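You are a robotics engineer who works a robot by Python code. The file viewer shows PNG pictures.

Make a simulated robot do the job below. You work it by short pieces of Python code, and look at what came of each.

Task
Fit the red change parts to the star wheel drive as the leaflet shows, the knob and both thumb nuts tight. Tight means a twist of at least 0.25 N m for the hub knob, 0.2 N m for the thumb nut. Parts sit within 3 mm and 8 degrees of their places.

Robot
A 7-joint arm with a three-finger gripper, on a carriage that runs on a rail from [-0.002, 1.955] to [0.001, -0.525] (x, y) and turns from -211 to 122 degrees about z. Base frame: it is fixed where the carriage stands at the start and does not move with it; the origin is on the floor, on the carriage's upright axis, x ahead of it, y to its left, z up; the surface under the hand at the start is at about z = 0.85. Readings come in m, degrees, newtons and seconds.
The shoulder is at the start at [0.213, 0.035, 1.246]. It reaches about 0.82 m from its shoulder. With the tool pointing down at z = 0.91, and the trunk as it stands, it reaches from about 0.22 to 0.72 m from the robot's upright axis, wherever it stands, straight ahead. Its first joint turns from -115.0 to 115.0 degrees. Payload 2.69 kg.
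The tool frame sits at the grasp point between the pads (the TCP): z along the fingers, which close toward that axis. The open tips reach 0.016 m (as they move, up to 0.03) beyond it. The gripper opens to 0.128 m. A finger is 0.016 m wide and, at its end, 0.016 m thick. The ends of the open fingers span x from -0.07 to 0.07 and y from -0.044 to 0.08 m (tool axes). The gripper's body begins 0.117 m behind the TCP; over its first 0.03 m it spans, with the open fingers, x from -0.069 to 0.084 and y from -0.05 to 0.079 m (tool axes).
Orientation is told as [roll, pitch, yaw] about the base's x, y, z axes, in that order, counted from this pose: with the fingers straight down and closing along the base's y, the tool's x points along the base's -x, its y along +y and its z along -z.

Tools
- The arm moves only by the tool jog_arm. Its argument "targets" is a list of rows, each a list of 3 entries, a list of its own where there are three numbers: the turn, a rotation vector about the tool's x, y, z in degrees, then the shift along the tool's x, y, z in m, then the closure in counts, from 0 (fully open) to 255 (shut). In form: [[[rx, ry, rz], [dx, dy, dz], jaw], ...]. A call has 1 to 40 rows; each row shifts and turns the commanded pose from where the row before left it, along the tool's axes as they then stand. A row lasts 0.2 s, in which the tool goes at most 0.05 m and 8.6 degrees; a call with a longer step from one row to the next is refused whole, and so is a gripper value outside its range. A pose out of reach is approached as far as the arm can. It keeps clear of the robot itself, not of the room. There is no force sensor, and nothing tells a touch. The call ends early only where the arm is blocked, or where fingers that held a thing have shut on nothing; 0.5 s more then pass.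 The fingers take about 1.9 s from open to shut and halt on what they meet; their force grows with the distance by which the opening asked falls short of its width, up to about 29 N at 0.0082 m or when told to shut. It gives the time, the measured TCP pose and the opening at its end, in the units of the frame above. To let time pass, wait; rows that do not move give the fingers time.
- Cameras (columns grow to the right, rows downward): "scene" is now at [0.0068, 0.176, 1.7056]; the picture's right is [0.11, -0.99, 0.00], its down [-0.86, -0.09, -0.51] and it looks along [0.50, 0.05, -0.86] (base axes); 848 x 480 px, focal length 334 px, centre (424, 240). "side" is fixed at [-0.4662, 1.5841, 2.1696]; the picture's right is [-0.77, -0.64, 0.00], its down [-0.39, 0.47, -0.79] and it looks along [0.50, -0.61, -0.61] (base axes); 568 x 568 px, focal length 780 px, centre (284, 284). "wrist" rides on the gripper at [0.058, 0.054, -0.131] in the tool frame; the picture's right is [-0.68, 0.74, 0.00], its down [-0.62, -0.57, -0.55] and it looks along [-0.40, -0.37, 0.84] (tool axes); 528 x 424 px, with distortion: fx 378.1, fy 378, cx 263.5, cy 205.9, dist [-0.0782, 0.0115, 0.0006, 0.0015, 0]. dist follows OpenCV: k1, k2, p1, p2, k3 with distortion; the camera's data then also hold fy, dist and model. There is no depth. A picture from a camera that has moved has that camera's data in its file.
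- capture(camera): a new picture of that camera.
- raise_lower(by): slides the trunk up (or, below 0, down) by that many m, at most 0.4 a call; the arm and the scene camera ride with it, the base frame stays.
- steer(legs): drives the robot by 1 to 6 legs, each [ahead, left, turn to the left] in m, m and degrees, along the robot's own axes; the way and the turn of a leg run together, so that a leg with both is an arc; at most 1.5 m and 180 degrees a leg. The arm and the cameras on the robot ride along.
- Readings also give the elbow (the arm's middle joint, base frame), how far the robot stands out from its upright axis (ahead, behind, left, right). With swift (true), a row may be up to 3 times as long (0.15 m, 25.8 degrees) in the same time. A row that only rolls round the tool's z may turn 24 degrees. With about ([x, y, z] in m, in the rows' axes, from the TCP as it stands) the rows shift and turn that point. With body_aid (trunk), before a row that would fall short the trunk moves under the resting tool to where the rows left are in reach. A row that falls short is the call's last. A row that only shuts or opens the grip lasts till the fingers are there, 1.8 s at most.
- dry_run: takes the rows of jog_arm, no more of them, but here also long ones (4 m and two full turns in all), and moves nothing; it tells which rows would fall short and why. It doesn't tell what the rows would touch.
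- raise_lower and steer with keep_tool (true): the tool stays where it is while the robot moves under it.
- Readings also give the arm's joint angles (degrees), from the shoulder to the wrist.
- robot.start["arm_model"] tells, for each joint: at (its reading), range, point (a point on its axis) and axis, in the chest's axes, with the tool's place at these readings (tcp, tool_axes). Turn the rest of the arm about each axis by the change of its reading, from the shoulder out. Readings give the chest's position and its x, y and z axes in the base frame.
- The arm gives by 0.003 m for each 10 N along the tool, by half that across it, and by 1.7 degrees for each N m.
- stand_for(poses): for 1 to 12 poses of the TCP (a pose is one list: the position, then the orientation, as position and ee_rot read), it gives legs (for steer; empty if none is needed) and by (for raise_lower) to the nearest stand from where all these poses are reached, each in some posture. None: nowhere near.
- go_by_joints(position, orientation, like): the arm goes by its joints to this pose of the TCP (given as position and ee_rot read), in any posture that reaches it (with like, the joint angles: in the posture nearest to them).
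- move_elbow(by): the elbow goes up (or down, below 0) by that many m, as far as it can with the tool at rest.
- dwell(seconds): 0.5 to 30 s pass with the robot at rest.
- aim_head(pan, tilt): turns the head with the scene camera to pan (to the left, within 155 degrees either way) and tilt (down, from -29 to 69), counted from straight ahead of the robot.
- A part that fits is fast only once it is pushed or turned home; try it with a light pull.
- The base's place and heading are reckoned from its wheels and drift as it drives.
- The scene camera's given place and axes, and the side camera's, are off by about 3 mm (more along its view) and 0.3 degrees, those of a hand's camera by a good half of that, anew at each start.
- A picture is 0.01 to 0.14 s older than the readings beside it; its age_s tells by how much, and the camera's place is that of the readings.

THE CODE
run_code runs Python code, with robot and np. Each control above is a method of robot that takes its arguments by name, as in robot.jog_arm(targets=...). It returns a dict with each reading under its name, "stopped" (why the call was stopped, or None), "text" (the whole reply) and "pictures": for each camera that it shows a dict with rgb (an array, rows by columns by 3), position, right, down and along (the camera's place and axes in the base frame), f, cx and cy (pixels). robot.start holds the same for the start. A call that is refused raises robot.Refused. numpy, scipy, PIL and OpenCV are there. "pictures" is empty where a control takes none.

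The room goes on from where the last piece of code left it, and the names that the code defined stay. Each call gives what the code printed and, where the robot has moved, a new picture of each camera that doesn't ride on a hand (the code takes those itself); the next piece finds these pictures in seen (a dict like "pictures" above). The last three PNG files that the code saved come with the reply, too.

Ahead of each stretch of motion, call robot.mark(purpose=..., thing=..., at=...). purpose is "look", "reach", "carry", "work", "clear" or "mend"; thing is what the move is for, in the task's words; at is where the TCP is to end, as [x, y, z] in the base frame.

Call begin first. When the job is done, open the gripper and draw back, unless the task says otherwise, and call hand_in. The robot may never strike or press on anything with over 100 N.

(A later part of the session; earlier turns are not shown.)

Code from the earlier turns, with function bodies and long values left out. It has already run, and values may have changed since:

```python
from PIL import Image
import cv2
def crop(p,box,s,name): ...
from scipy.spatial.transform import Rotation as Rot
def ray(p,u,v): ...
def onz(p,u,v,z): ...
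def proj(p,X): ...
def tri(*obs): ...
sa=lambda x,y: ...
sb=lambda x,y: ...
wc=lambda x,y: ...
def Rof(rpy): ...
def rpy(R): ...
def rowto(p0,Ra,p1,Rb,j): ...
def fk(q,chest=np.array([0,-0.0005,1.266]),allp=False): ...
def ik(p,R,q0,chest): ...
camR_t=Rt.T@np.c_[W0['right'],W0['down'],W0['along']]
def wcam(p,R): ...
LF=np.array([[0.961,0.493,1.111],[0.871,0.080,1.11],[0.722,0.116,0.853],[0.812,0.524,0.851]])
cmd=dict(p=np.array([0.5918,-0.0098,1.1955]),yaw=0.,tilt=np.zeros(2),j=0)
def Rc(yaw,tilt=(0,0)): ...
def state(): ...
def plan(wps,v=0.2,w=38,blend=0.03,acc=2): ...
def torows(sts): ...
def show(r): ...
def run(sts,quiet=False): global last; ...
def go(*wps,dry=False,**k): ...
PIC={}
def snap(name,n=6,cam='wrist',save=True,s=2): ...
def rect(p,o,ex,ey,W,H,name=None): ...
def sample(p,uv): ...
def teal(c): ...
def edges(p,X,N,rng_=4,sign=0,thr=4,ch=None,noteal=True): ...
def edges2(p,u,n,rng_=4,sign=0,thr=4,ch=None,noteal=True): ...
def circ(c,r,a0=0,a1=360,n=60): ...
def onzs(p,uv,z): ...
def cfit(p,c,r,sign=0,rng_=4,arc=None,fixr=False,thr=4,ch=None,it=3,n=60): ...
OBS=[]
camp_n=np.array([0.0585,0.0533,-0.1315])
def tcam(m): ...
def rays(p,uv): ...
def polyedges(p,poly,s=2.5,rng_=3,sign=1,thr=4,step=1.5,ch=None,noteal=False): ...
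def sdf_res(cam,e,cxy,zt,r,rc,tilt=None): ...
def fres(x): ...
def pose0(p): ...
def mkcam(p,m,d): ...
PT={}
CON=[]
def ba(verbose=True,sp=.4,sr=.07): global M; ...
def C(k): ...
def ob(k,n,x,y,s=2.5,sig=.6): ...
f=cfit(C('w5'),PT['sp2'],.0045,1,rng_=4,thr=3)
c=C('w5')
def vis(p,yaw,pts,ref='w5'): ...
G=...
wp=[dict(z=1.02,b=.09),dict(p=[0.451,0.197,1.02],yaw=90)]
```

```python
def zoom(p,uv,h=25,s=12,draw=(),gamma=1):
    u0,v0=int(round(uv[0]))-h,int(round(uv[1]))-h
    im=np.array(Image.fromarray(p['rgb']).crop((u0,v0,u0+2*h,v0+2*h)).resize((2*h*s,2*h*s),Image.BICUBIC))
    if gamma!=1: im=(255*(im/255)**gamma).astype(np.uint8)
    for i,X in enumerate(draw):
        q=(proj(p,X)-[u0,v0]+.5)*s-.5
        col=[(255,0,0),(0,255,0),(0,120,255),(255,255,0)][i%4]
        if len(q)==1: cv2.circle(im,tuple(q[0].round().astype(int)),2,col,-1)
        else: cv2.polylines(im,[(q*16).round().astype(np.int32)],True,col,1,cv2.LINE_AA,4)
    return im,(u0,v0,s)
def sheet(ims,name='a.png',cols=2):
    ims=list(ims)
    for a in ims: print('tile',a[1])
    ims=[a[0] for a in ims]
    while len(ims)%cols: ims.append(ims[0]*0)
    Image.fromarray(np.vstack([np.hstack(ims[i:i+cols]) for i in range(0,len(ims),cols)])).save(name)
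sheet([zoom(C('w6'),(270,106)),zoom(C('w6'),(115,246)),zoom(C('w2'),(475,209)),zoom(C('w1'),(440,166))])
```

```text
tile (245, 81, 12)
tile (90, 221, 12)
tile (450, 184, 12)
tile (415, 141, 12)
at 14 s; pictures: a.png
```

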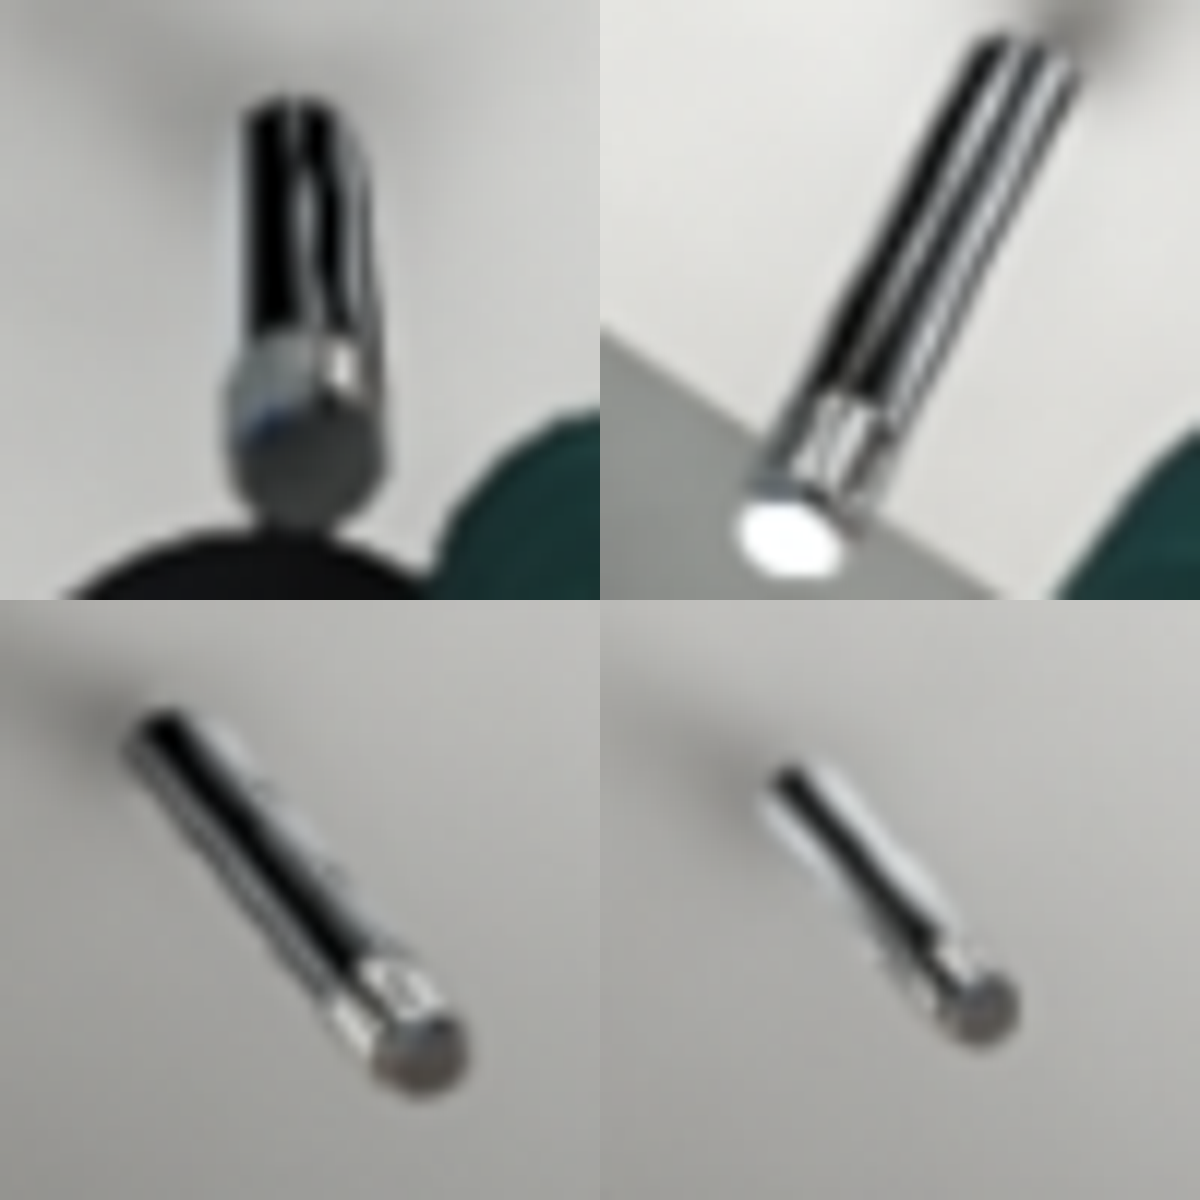

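```python
def obz(k,n,x,y,tile,sig=.3): OBS.append((k,n,np.array([tile[0]+x/tile[2]-.5,tile[1]+y/tile[2]-.5]),sig))
obz('w6','nt',306,467,(245,81,12));obz('w6','ft',792-600,538,(90,221,12));obz('w2','ft',421,1055-600,(450,184,12));obz('w1','ft',982-600,1011-600,(415,141,12))
ob('w6','c3',86,526)
ob('w6','lfc',17,527,sig=1);ob('w2','lfc',806,487,sig=1);ob('w1','lfc',784,401,sig=1)
PT['nt']=onz(C('w6'),*OBS[-8][2],.946)
CON.append(lambda Q:(Q['nt'][2]-Q['ft'][2])/.05)
ba()
zp=PT['c3'][2]
def stud(n): return [circ(PT[n],.004),circ(np.r_[PT[n][:2],zp],.004)]
sheet([zoom(C('w6'),(270,106),draw=stud('nt')),zoom(C('w6'),(115,246),draw=stud('ft')),zoom(C('w2'),(475,209),draw=stud('ft')),zoom(C('w1'),(440,166),draw=stud('ft'))])
print(np.linalg.norm(PT['nt']-PT['ft']))
c=C('w6');f=cfit(c,c['T']-[0,0,.0078],.0045,1,rng_=4,thr=3);print('held top',f['c'],f['uv'],c['T'])
f=cfit(c,c['T']-[0,0,.0378],.011,1,rng_=3,thr=3,arc=(130,230),fixr=True);print('held bottom',f['c'],len(f['e']),f['rms'])
```

```text
M [-0.5566 -2.8947  2.6047  0.2069 -0.4056  0.0322] [0.2286 0.2099 0.7723 0.0601 0.0699 0.0363] cost 13.210261248706697
w0 [ 0.07  0.04 -0.01  0.01 -0.01  0.01] {}
w1 [ 0.3   0.22 -0.05  0.03 -0.02 -0.1 ] {'lfoot': [-0.5, -0.6], 'lfc': [-0.0, -0.5]}
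w2 [ 0.24  0.39  0.64  0.09 -0.03 -0.02] {'lfoot': [-0.6, 0.2]}
w3 [-0.25 -0.44 -0.04 -0.01 -0.    0.  ] {}
w4 [-0.13  0.07 -0.05 -0.01  0.01  0.07] {'lfoot': [0.8, -0.4]}
w6 [-0.22 -0.32 -0.41 -0.01  0.03 -0.02] {'lfc': [0.1, 0.7]}
c2 [0.6525 0.4067 0.9052] [1.17 8.17 5.88]
c3 [0.6539 0.1364 0.8993] [0.6  0.62 1.2 ]
collar [ 0.6103 -0.0146  0.8741] [0.3  0.3  0.98]
ft [0.6108 0.1981 0.9467] [0.42 0.55 0.94]
lfc [0.7238 0.1168 0.8524] [1.19 0.91 1.86]
lfoot [0.9108 0.076  0.8521] [1.33 0.78 1.37]
nt [0.4491 0.1979 0.9467] [0.4  0.54 0.94]
nutA [0.6886 0.1503 0.8721] [0.46 0.63 1.26]
sp1 [0.7433 0.0326 0.8797] [0.56 0.42 1.3 ]
sp2 [ 0.7015 -0.0637  0.88  ] [0.42 0.28 1.11]
tile (245, 81, 12)
tile (90, 221, 12)
tile (450, 184, 12)
tile (415, 141, 12)
0.16171968955165406
held top [0.4511 0.1962 1.0118] [266.4372 176.579 ] [0.4509 0.1967 1.0196]
held bottom [0.4511 0.1963 0.9818] 53 0.1303174655942292
at 14 s; pictures: a.png
```

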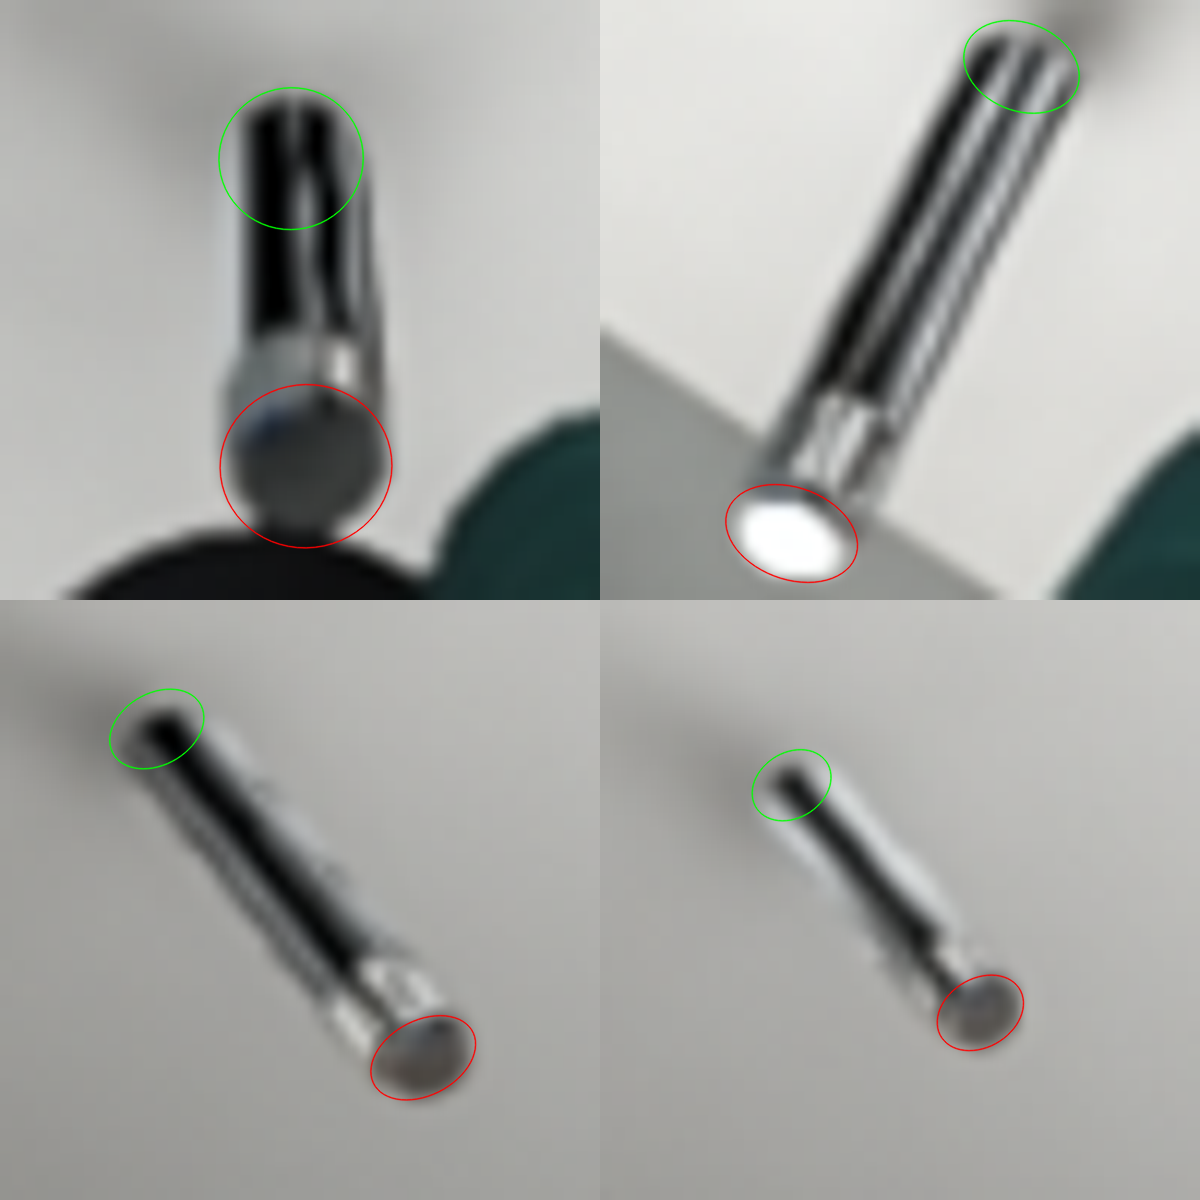

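```python
LFn=np.cross(LF[1]-LF[0],LF[3]-LF[0]);LFn/=np.linalg.norm(LFn);LFx=(LF[1]-LF[0])/np.linalg.norm(LF[1]-LF[0]);LFy=np.cross(LFn,LFx)
def match(ref,k,X,h=.012,srch=.005,ax=None,res=.0002):
    ex,ey=(np.array([1.,0,0]),np.array([0,1.,0])) if ax is None else ax
    n=int(h/res);m=n+int(srch/res)
    a=rect(C(ref),X-n*res*(ex+ey),ex*res,ey*res,2*n+1,2*n+1);b=rect(C(k),X-m*res*(ex+ey),ex*res,ey*res,2*m+1,2*m+1)
    if (b.max(2)==0).mean()>.1 or teal(b.astype(float)).mean()>.05: return None
    R=cv2.matchTemplate(b,a,cv2.TM_CCOEFF_NORMED);_,q,_,(i,j)=cv2.minMaxLoc(R)
    if q<.85 or i in(0,R.shape[1]-1) or j in(0,R.shape[0]-1): return None
    di=(R[j,i-1]-R[j,i+1])/2/(R[j,i-1]-2*R[j,i]+R[j,i+1]);dj=(R[j-1,i]-R[j+1,i])/2/(R[j-1,i]-2*R[j,i]+R[j+1,i])
    d=((i+di-(m-n))*ex+(j+dj-(m-n))*ey)*res
    return proj(C(k),X+d)[0],q,d
def link(ref,k,names,sig=.3,**kw):
    for n in names:
        o=[x for x in OBS if x[0]==ref and x[1]==n]
        X=PT[n]
        if o and not n.startswith('L'): X=onz(C(ref),*o[0][2],X[2])
        r=match(ref,k,X,ax=(LFx,LFy) if n.startswith('L') else None,**kw)
        print(n,None if r is None else (round(r[1],2),(r[2]*1000).round(1)))
        if r is not None: OBS.append((k,n,r[0],sig))
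def newpt(k,n,uv,z,sz=1.,sig=.3):
    PT[n]=onz(C(k),*uv,z);OBS.append((k,n,np.array(uv,float),sig));CON.append(lambda Q,n=n,z=z,sz=sz:(Q[n][2]-z*1000)/sz)
f=cfit(C('w6'),onz(C('w6'),1000/2.5,161/2.5,.872),.014,-1);print(f['c'],f['r']);PT['nutB']=f['c'];OBS.append(('w6','nutB',f['uv'],.2));CON.append(lambda Q:(Q['nutA'][2]-Q['nutB'][2])/.05)
ob('w6','c1',1182,607);PT['c1']=onz(C('w6'),*OBS[-1][2],.9);CON.append(lambda Q:[(Q['c1'][2]-Q['c3'][2])/.1,(Q['c2'][2]-Q['c3'][2])/.1])
r=go(dict(p=[0.449,0.1986,0.9885]),v=.06)
snap('w7',s=2.5)
f=cfit(C('w7'),PT['nutB'],.014,-1);print(f['c'],f['r']);OBS.append(('w7','nutB',f['uv'],.2))
link('w6','w7',['c1','c3']);link('w6','w7',['ft'],h=.005)
ba()
c=C('w7');f=cfit(c,c['T']-[0,0,.0378],.011,1,rng_=3,thr=3,arc=(130,230),fixr=True);print('held bottom',f['c'],len(f['e']),f['rms'])
zp=.9005
sheet([zoom(c,(267,120),draw=stud('nt')+[circ(np.r_[f['c'][:2],zp],.0045)])],cols=1)
```

```text
[0.3709 0.2518 0.872 ] 0.01377098555723207
t 15.0 p [0.4487, 0.1992, 0.9875] rot [-0.1, -0.2, 89.9] w 0.0208 q [-25.6, -2.1, 17.1, 128.2, -10.1, 40.1, -72.9] stop None | cmd [0.449  0.1986 0.9885] 90.0 222 err mm [-0.3  0.6 -1. ]
[0.3705 0.2524 0.872 ] 0.013735767579884912
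c1 (0.98, array([-0.5,  0.1,  0. ]))
c3 None
ft (0.98, array([-0.1,  0.7,  0. ]))
M [-0.5413 -2.9221  2.5704  0.1944 -0.4094  0.0345] [0.2277 0.2096 0.7732 0.0597 0.0697 0.0363] cost 15.036494453958442
w0 [ 0.06  0.05  0.    0.01 -0.01  0.01] {}
w1 [ 0.33  0.19  0.03  0.05 -0.02 -0.11] {'lfoot': [-0.5, -0.6], 'lfc': [-0.0, -0.5]}
w2 [ 0.26  0.49  0.69  0.08 -0.03 -0.03] {'lfoot': [-0.5, 0.2]}
w3 [-0.24 -0.39 -0.03 -0.01 -0.    0.  ] {}
w4 [-0.14  0.13 -0.05 -0.01  0.01  0.07] {'lfoot': [0.8, -0.4]}
w6 [-0.43 -0.15 -0.3  -0.02  0.04  0.01] {'lfc': [0.1, 0.7]}
w7 [ 0.12 -0.3  -0.19  0.01  0.01 -0.03] {}
c1 [0.4047 0.4129 0.8992] [0.48 1.32 1.11]
c2 [0.6534 0.4153 0.8992] [0.84 1.69 1.11]
c3 [0.6539 0.1366 0.8992] [0.59 0.55 1.11]
collar [ 0.6103 -0.0145  0.8741] [0.3  0.29 0.98]
ft [0.6109 0.1984 0.9466] [0.42 0.41 0.84]
lfc [0.7239 0.1171 0.8522] [1.17 0.87 1.78]
lfoot [0.9109 0.0761 0.852 ] [1.33 0.78 1.37]
nt [0.449  0.1982 0.9466] [0.36 0.42 0.84]
nutA [0.6886 0.1504 0.8721] [0.46 0.62 1.24]
nutB [0.3707 0.252  0.8721] [0.41 0.59 1.24]
sp1 [0.7433 0.0327 0.8797] [0.56 0.42 1.3 ]
sp2 [ 0.7015 -0.0636  0.8799] [0.42 0.27 1.11]
held bottom [0.4494 0.1982 0.9501] 46 0.19269104501714054
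tile (242, 95, 12)
at 15 s; pictures: scene, side, w7.png, a.png
```

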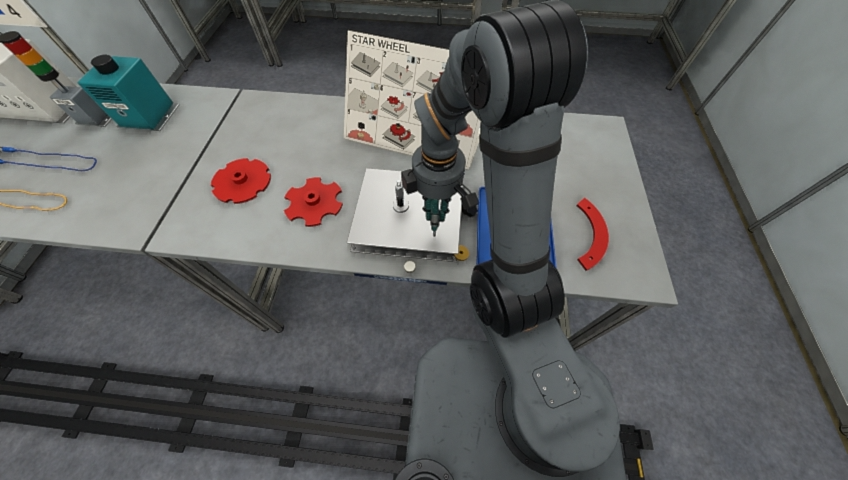

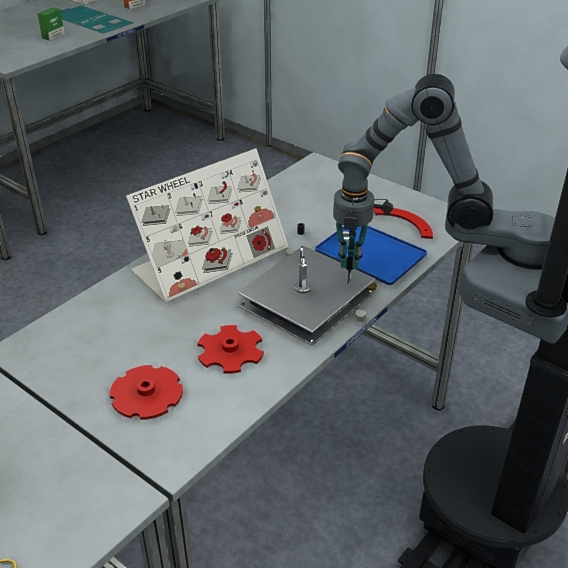

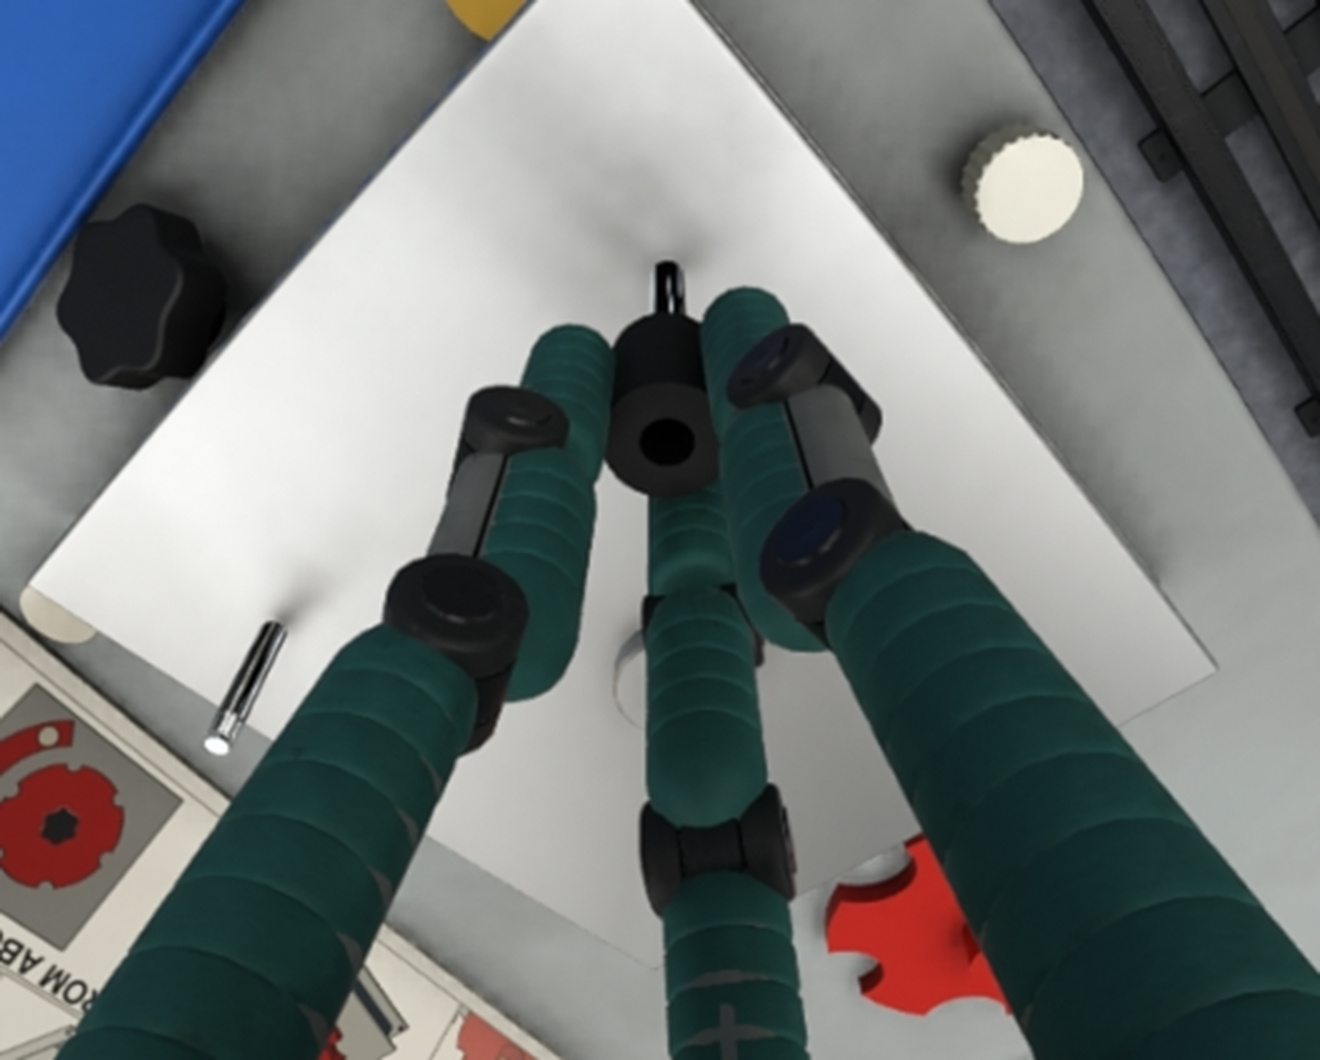

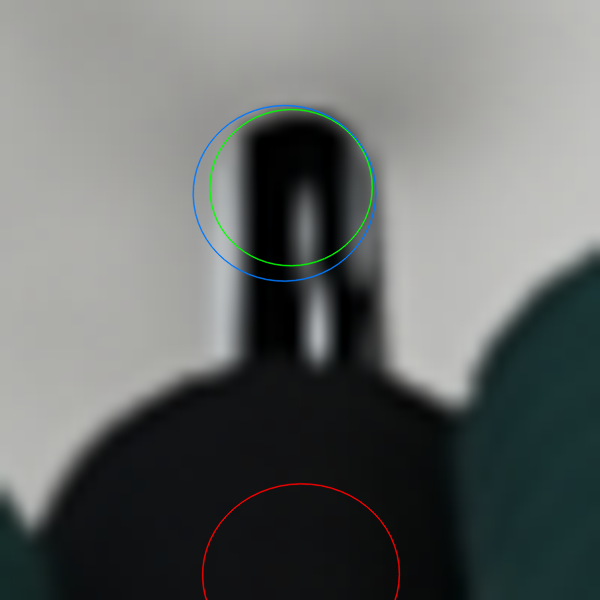

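```python
def heldshift(ref,box,n=3):
    p=snap('_t',n=n,save=False);a=PIC[ref]['rgb'][box[1]:box[3],box[0]:box[2]];b=p['rgb'][box[1]-15:box[3]+15,box[0]-15:box[2]+15]
    a=cv2.resize(a,None,fx=4,fy=4,interpolation=cv2.INTER_CUBIC);b=cv2.resize(b,None,fx=4,fy=4,interpolation=cv2.INTER_CUBIC)
    _,q,_,l=cv2.minMaxLoc(cv2.matchTemplate(b,a,cv2.TM_CCOEFF_NORMED));return np.array(l)/4-15,round(q,2)
r=go(dict(p=[0.4488,0.1986,0.976]),v=.03)
d,q=heldshift('w7',(252,163,281,191));print(d,q)
if np.abs(d).max()<1.5 and r['position'][2]-cmd['p'][2]<.002:
    r=go(dict(z=0.9385),v=.05);print(heldshift('w7',(252,135,281,163)))
snap('w8')
```

```text
t 16.3 p [0.4492, 0.1999, 0.9755] rot [-0.1, -0.1, 89.9] w 0.0208 q [-25.8, -2.0, 19.2, 129.1, -9.2, 36.8, -71.8] stop None | cmd [0.4488 0.1986 0.976 ] 90.0 222 err mm [ 0.4  1.3 -0.5]
[0. 0.] 1.0
t 17.7 p [0.4485, 0.1987, 0.9386] rot [-0.1, -0.2, 89.9] w 0.0208 q [-25.9, -1.7, 25.6, 131.3, -6.3, 26.6, -69.5] stop None | cmd [0.4488 0.1986 0.9385] 90.0 222 err mm [-0.3  0.1  0.1]
(array([-0.25, -0.25]), 0.96)
at 18 s; pictures: scene, side, w8.png
```

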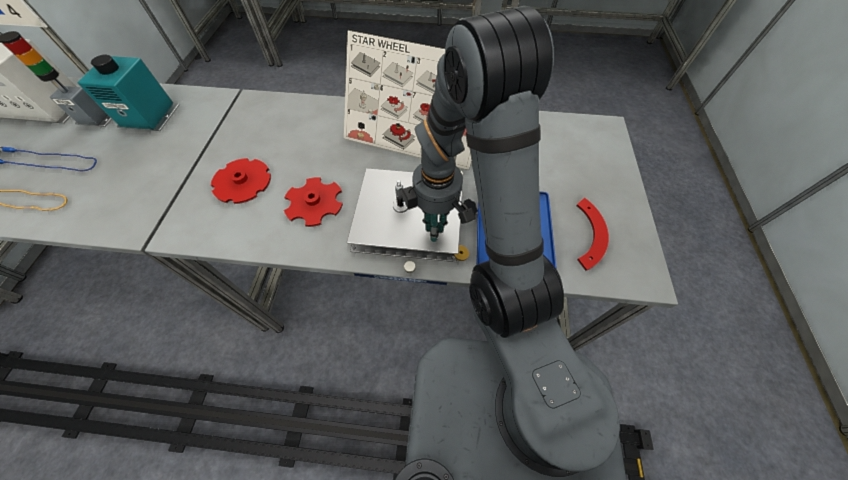

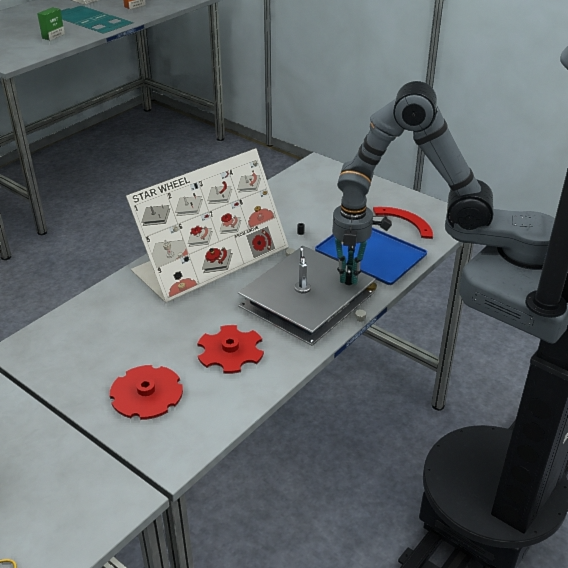

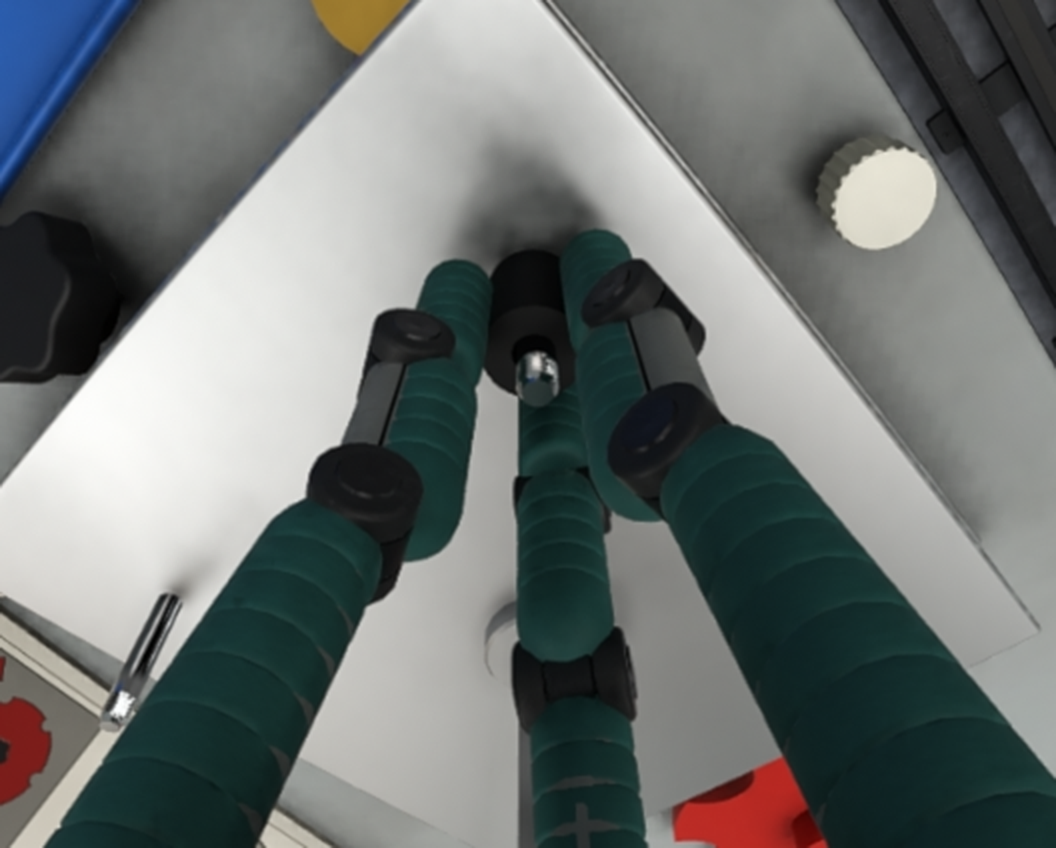

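```python
for t in (0,-1,-2,-3):
    print(t);go(dict(z=1.0,b=.02),dict(p=[0.735,0.033,0.975],yaw=70,tilt=[0,t]),dict(p=[0.7433,0.0327,0.93]),dict(z=.888),dry=True)
sheet([zoom(C('w8'),(268,190),draw=stud('nt'))],cols=1)
```

```text
0
14 every row is in reach
-1
14 every row is in reach
-2
14 every row is in reach
-3
14 every row is in reach
tile (243, 165, 12)
at 18 s; pictures: scene, side, a.png
```

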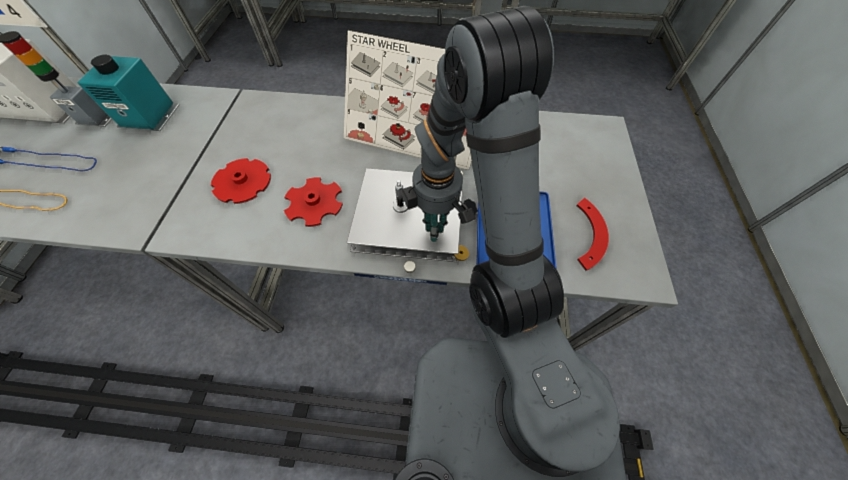

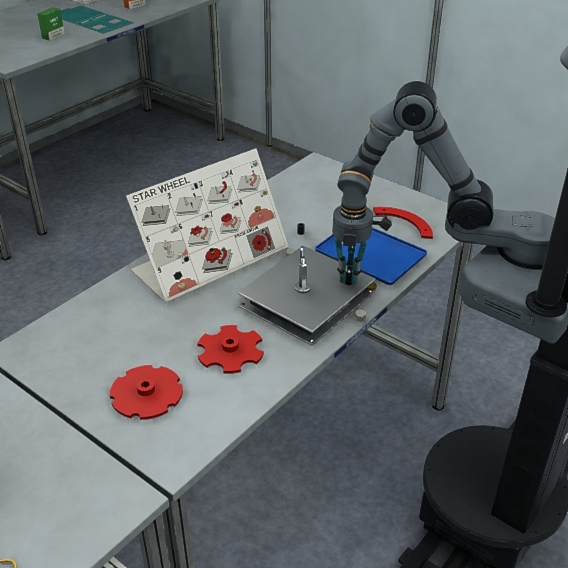

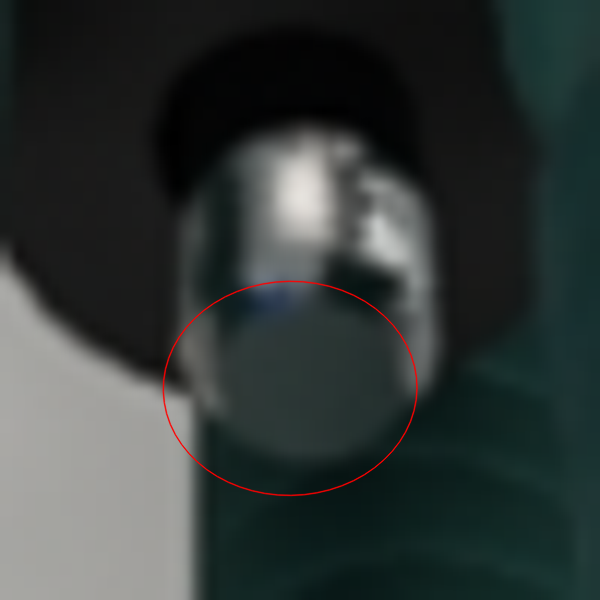

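```python
obz('w8','nt',312,380,(243,165,12))
f=cfit(C('w8'),PT['nutB'],.014,-1);OBS.append(('w8','nutB',f['uv'],.2));ob('w8','c1',1041,627,2)
robot.mark(purpose='clear',thing='first black spacer',at=[0.449,0.198,1.0])
go(dict(j=178))
robot.mark(purpose='reach',thing='second black spacer',at=[0.743,0.033,0.888])
r=go(dict(z=1.015,b=.04),dict(p=[0.738,0.033,0.985],yaw=65,tilt=[0,-1],b=.05),dict(p=[0.7425,0.0327,0.925]))
snap('w9')
f=cfit(C('w9'),PT['sp1'],.0045,1,rng_=4,thr=3);print(f['c'],f['r'],C('w9')['T'])
```

```text
t 18.9 p [0.4487, 0.1988, 0.9385] rot [-0.2, -0.2, 89.9] w 0.0389 q [-25.9, -1.7, 25.6, 131.3, -6.3, 26.6, -69.5] stop None | cmd [0.4488 0.1986 0.9385] 90.0 178 err mm [-0.1  0.2  0. ]
t 22.2 p [0.7433, 0.0325, 0.9238] rot [-0.7, -0.4, 65.0] w 0.0389 q [-3.0, 0.4, 75.8, 24.7, -28.1, 94.1, -90.8] stop None | cmd [0.7425 0.0327 0.925 ] 65.0 178 err mm [ 0.8 -0.2 -1.2]
[0.7436 0.0325 0.8797] 0.0045380831056198966 [0.7431 0.0325 0.9244]
at 22 s; pictures: scene, side, w9.png
```

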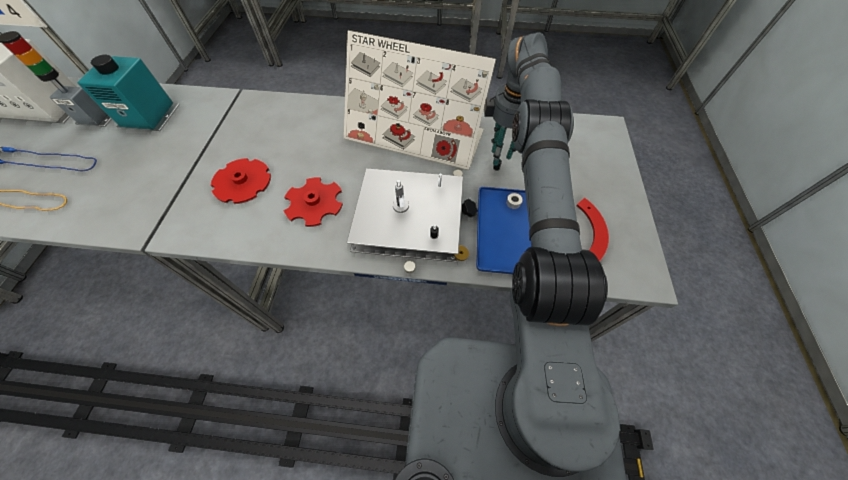

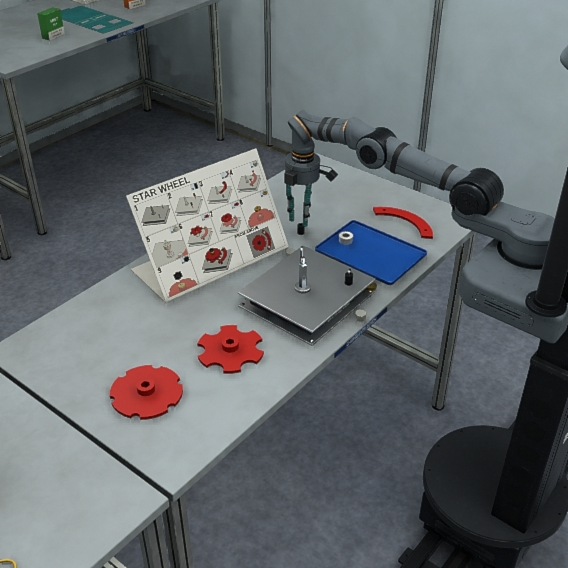

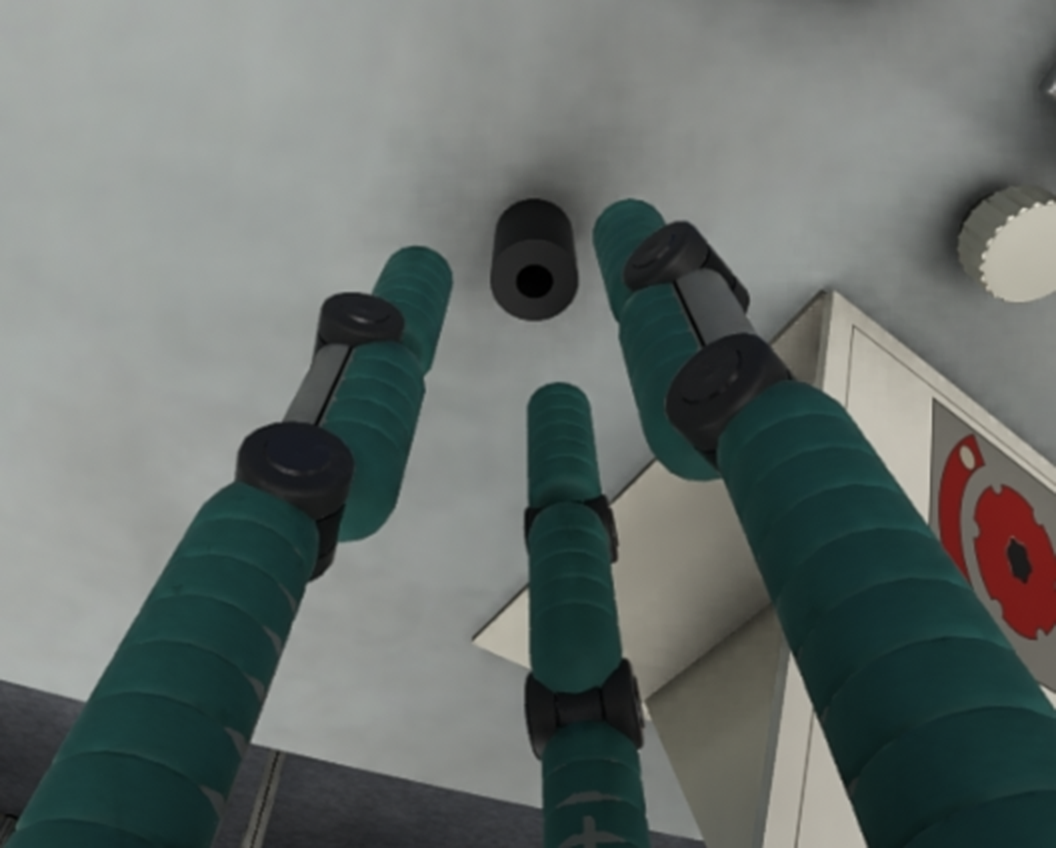

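```python
OBS.append(('w9','sp1',f['uv'],.2));ob('w9','lfoot',472,639,2);ob('w9','lfc',829,288,2,1)
r=go(dict(p=[0.7428,0.0327,0.8885]),v=.1)
r=go(dict(j=222));snap('w10',save=False)
if 0.018<r['gripper_width']<0.023:
    robot.mark(purpose='carry',thing='second black spacer onto the far stud',at=[0.611,0.198,0.9385])
    r=go(dict(p=[0.725,0.04,1.02],b=.07),dict(p=[0.611,0.1984,1.022],yaw=25,tilt=[0,0]))
    snap('w11',s=2.5)
    c=C('w11');sheet([zoom(c,(267,110),draw=stud('ft'))],cols=1)
```

```text
t 23.4 p [0.7443, 0.0331, 0.889] rot [-0.8, -0.4, 65.0] w 0.0389 q [-3.3, 0.8, 78.7, 27.2, -25.3, 87.1, -88.1] stop None | cmd [0.7428 0.0327 0.8885] 65.0 178 err mm [1.5 0.4 0.5]
t 24.9 p [0.7444, 0.0331, 0.8893] rot [-0.8, -0.5, 64.9] w 0.021 q [-3.3, 0.9, 78.6, 27.3, -25.2, 87.0, -88.0] stop None | cmd [0.7428 0.0327 0.8885] 65.0 222 err mm [1.6 0.4 0.8]
t 27.3 p [0.6127, 0.1988, 1.0213] rot [-0.2, 0.4, 25.0] w 0.021 q [-28.2, 11.3, 39.6, 77.4, -21.1, 74.7, -29.0] stop None | cmd [0.611  0.1984 1.022 ] 25.0 222 err mm [ 1.7  0.4 -0.7]
tile (242, 85, 12)
at 27 s; pictures: scene, side, w11.png, a.png
```

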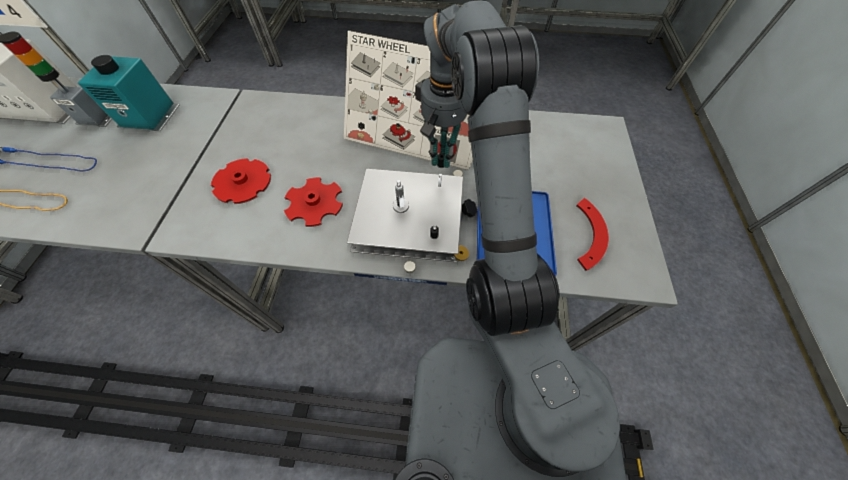

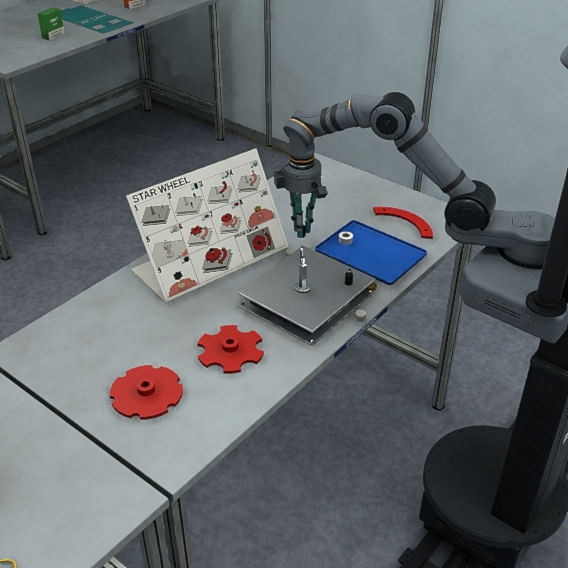

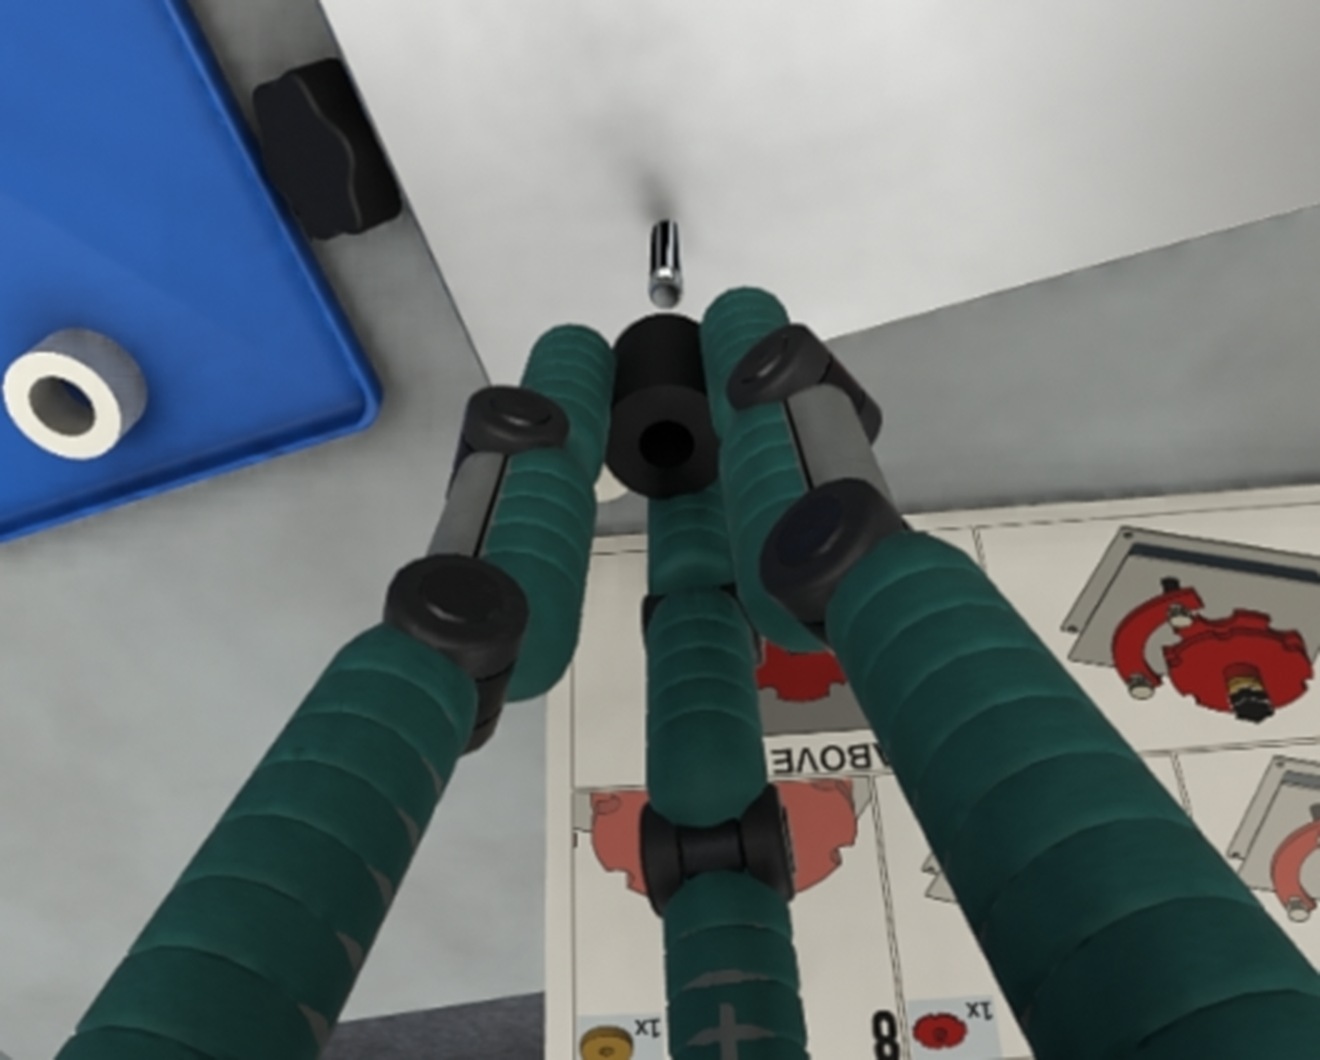

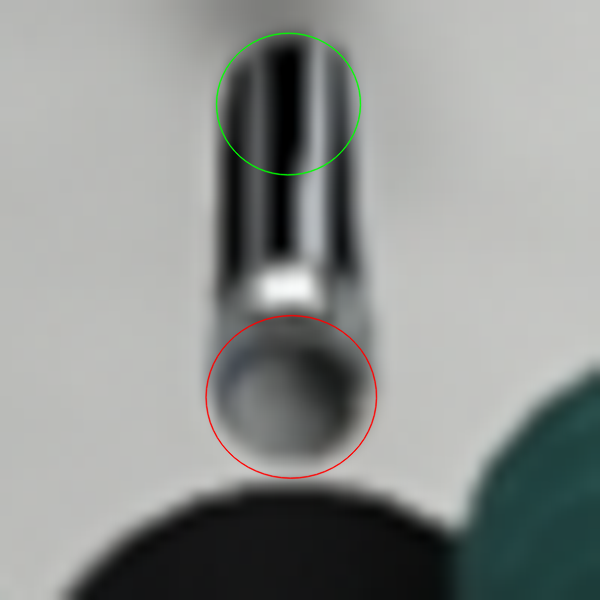

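```python
def pose0(p):
    s=p['cmd'];Ra=Rc(s[3],s[4:6]);Rb=Rof(p['rot']);Rk=np.c_[p['right'],p['down'],p['along']]@camR_t.T
    wts=p.get('wts',[.15,1,1])
    R=Rot.from_matrix([Ra,Rb,Rk]).mean(weights=wts).as_matrix()
    return np.average([s[:3],p['tcp'],p['position']-R@camp_n],axis=0,weights=np.array(wts)*[1,1,.5]),R
for k,p in PIC.items():
    p['_p0']=None
    if k[0]=='w':
        R=Rof(p['rot']);print(k,((R.T@(p['position']-p['tcp'])-camp_n)*1000).round(1),rpy(np.c_[p['right'],p['down'],p['along']]@camR_t.T).round(2),p['rot'])
obz('w11','ft',289,398,(242,85,12))
f=cfit(C('w11'),PT['collar'],.020,-1,rng_=3,thr=3);print(f['c'],f['r'],len(f['e']));OBS.append(('w11','collar',f['uv'],.2))
f=cfit(C('w11'),PT['collar'],.0105,1,rng_=3,thr=3);print('bore',f['c'],f['r'],len(f['e']))
ba()
c=C('w11');f=cfit(c,c['T']-[0,0,.0078],.0045,1,rng_=4,thr=3);print('held top',f['c'],f['uv'],c['T'])
f=cfit(c,c['T']-[0,0,.0378],.011,1,rng_=3,thr=3,arc=(130,230),fixr=True);print('held bottom',f['c'],len(f['e']),f['rms'])
```

```text
w0 [ 1.  -0.1 -0.3] [-0.  0. -0.] [0. 0. 0.]
w1 [-0.9 -2.1 -0.7] [ 0.11 -0.12 84.95] [ 0.  -0.1 85. ]
w2 [-0.1  0.5 -0.4] [-0.12 -0.18 84.74] [-0.1 -0.1 84.8]
w3 [0.8 0.  0.6] [ 0.17 -0.14 60.06] [ 0.2 -0.1 60.1]
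w4 [-0.4 -0.1 -0.9] [ 0.   -0.12 60.16] [ 0.  -0.1 60.1]
w5 [-0.4 -0.2 -1. ] [-0.   -0.12 60.17] [ 0.  -0.1 60.1]
w6 [ 0.4  2.2 -0.3] [-0.09 -0.1  89.88] [-0.1 -0.1 90. ]
w7 [ 0.5 -1.6 -1.3] [-0.08 -0.18 89.95] [-0.1 -0.2 89.9]
w8 [-0.7 -0.8 -0.1] [-0.02 -0.24 89.99] [-0.1 -0.2 89.9]
w9 [ 0.3 -0.7 -0.7] [-0.6  -0.49 65.09] [-0.7 -0.4 65. ]
w10 [ 2.6  1.3 -0.4] [-0.73 -0.63 65.03] [-0.8 -0.5 64.9]
w11 [ 1.2  1.  -0.3] [-0.18  0.34 25.  ] [-0.2  0.4 25. ]
[ 0.6104 -0.0148  0.8741] 0.020146981035041943 54
bore [ 0.6104 -0.0148  0.8741] 0.011244366531533356 60
M [-0.5579 -2.9059  2.5043  0.1946 -0.4021  0.0413] [0.2149 0.1984 0.7521 0.0557 0.0641 0.034 ] cost 19.26279753121939
w0 [ 0.14 -0.04  0.06 -0.01 -0.02 -0.  ] {}
w1 [ 0.32  0.14  0.05  0.04 -0.02 -0.12] {'lfoot': [-0.5, -0.8], 'c2': [0.1, 0.4], 'lfc': [0.2, -0.5]}
w11 [-0.07  0.14 -0.05  0.01  0.   -0.01] {}
w2 [ 0.24  0.41  0.64  0.06 -0.03 -0.  ] {'lfoot': [-0.5, -0.0], 'c2': [-0.1, -0.4]}
w3 [-0.18 -0.65 -0.19 -0.03  0.   -0.01] {}
w4 [-0.02  0.25 -0.03 -0.01  0.02  0.04] {'lfoot': [0.6, -0.5]}
w6 [-0.57 -0.03 -0.36 -0.03  0.04  0.01] {'lfc': [0.0, 0.7]}
w7 [-0.13 -0.36 -0.16 -0.01  0.02 -0.02] {}
w8 [ 0.51 -0.16  0.1   0.05 -0.   -0.03] {'c1': [0.1, 0.5]}
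w9 [-0.25  0.19  0.04  0.01 -0.02  0.02] {'lfoot': [0.5, 0.7]}
c1 [0.4046 0.4134 0.8988] [0.41 1.18 1.02]
c2 [0.6538 0.4159 0.8988] [0.78 1.57 1.03]
c3 [0.6541 0.1367 0.8988] [0.54 0.49 1.02]
collar [ 0.6103 -0.0146  0.8741] [0.25 0.24 0.82]
ft [0.611  0.1986 0.9464] [0.32 0.28 0.77]
lfc [0.7237 0.1172 0.8525] [0.71 0.76 1.46]
lfoot [0.9105 0.0756 0.8523] [1.29 0.69 1.3 ]
nt [0.4489 0.1985 0.9464] [0.31 0.31 0.77]
nutA [0.6888 0.1504 0.872 ] [0.4  0.53 1.12]
nutB [0.3705 0.2522 0.872 ] [0.36 0.54 1.13]
sp1 [0.7435 0.0326 0.8796] [0.5  0.35 1.23]
sp2 [ 0.7015 -0.0638  0.8799] [0.38 0.25 1.03]
held top [0.6121 0.1984 1.0136] [266.1963 177.52  ] [0.612  0.1991 1.0214]
held bottom [0.6118 0.1984 0.9836] 52 0.11149393339290152
at 27 s; pictures: none, as the robot has not moved
```

```python
r=go(dict(p=[0.6102,0.1984,0.989],tilt=[.3,-.25]),v=.06)
snap('w12',save=False);c=C('w12')
f=cfit(c,PT['collar'],.020,-1,rng_=3,thr=3);print(f['c']-PT['collar']);off=f['c']-PT['collar']
f=cfit(c,c['T']-[0,0,.0378],.011,1,rng_=3,thr=3,arc=(130,230),fixr=True);e=(f['c']-off-PT['ft'])[:2];print('held bottom',f['c'],e*1000)
sheet([zoom(c,(267,120),draw=stud('ft')+[circ(np.r_[f['c'][:2],zp],.0045)])],cols=1)
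if np.linalg.norm(e)<.0012:
    xy=cmd['p'][:2]-e*.8
    r=go(dict(p=np.r_[xy,.986]),dict(z=0.976),v=.03)
    d,q=heldshift('w12',(252,163,281,191));print(d,q)
    if np.abs(d).max()<1.5 and r['position'][2]-cmd['p'][2]<.002:
        r=go(dict(z=0.9385),v=.05);print(heldshift('w12',(252,135,281,163)))
    snap('w13')
```

```text
t 28.6 p [0.61, 0.1995, 0.9891] rot [0.4, -0.3, 25.0] w 0.021 q [-28.9, 12.6, 41.4, 82.3, -17.6, 65.8, -26.9] stop None | cmd [0.6102 0.1984 0.989 ] 25.0 222 err mm [-0.2  1.1  0.1]
[-0.0009  0.0013  0.    ]
held bottom [0.61   0.1992 0.9511] [-0.2125 -0.6425]
tile (242, 95, 12)
t 29.9 p [0.6097, 0.2002, 0.9758] rot [0.4, -0.3, 25.0] w 0.021 q [-29.2, 12.8, 42.8, 83.0, -16.8, 63.3, -26.1] stop None | cmd [0.6104 0.1989 0.976 ] 25.0 222 err mm [-0.7  1.3 -0.2]
[0. 0.] 1.0
t 31.5 p [0.6103, 0.1994, 0.938] rot [0.4, -0.3, 25.0] w 0.021 q [-29.7, 13.5, 46.8, 85.0, -14.5, 56.1, -24.1] stop None | cmd [0.6104 0.1989 0.9385] 25.0 222 err mm [-0.1  0.5 -0.5]
(array([0., 0.]), 0.97)
at 31 s; pictures: scene, side, a.png, w13.png
```

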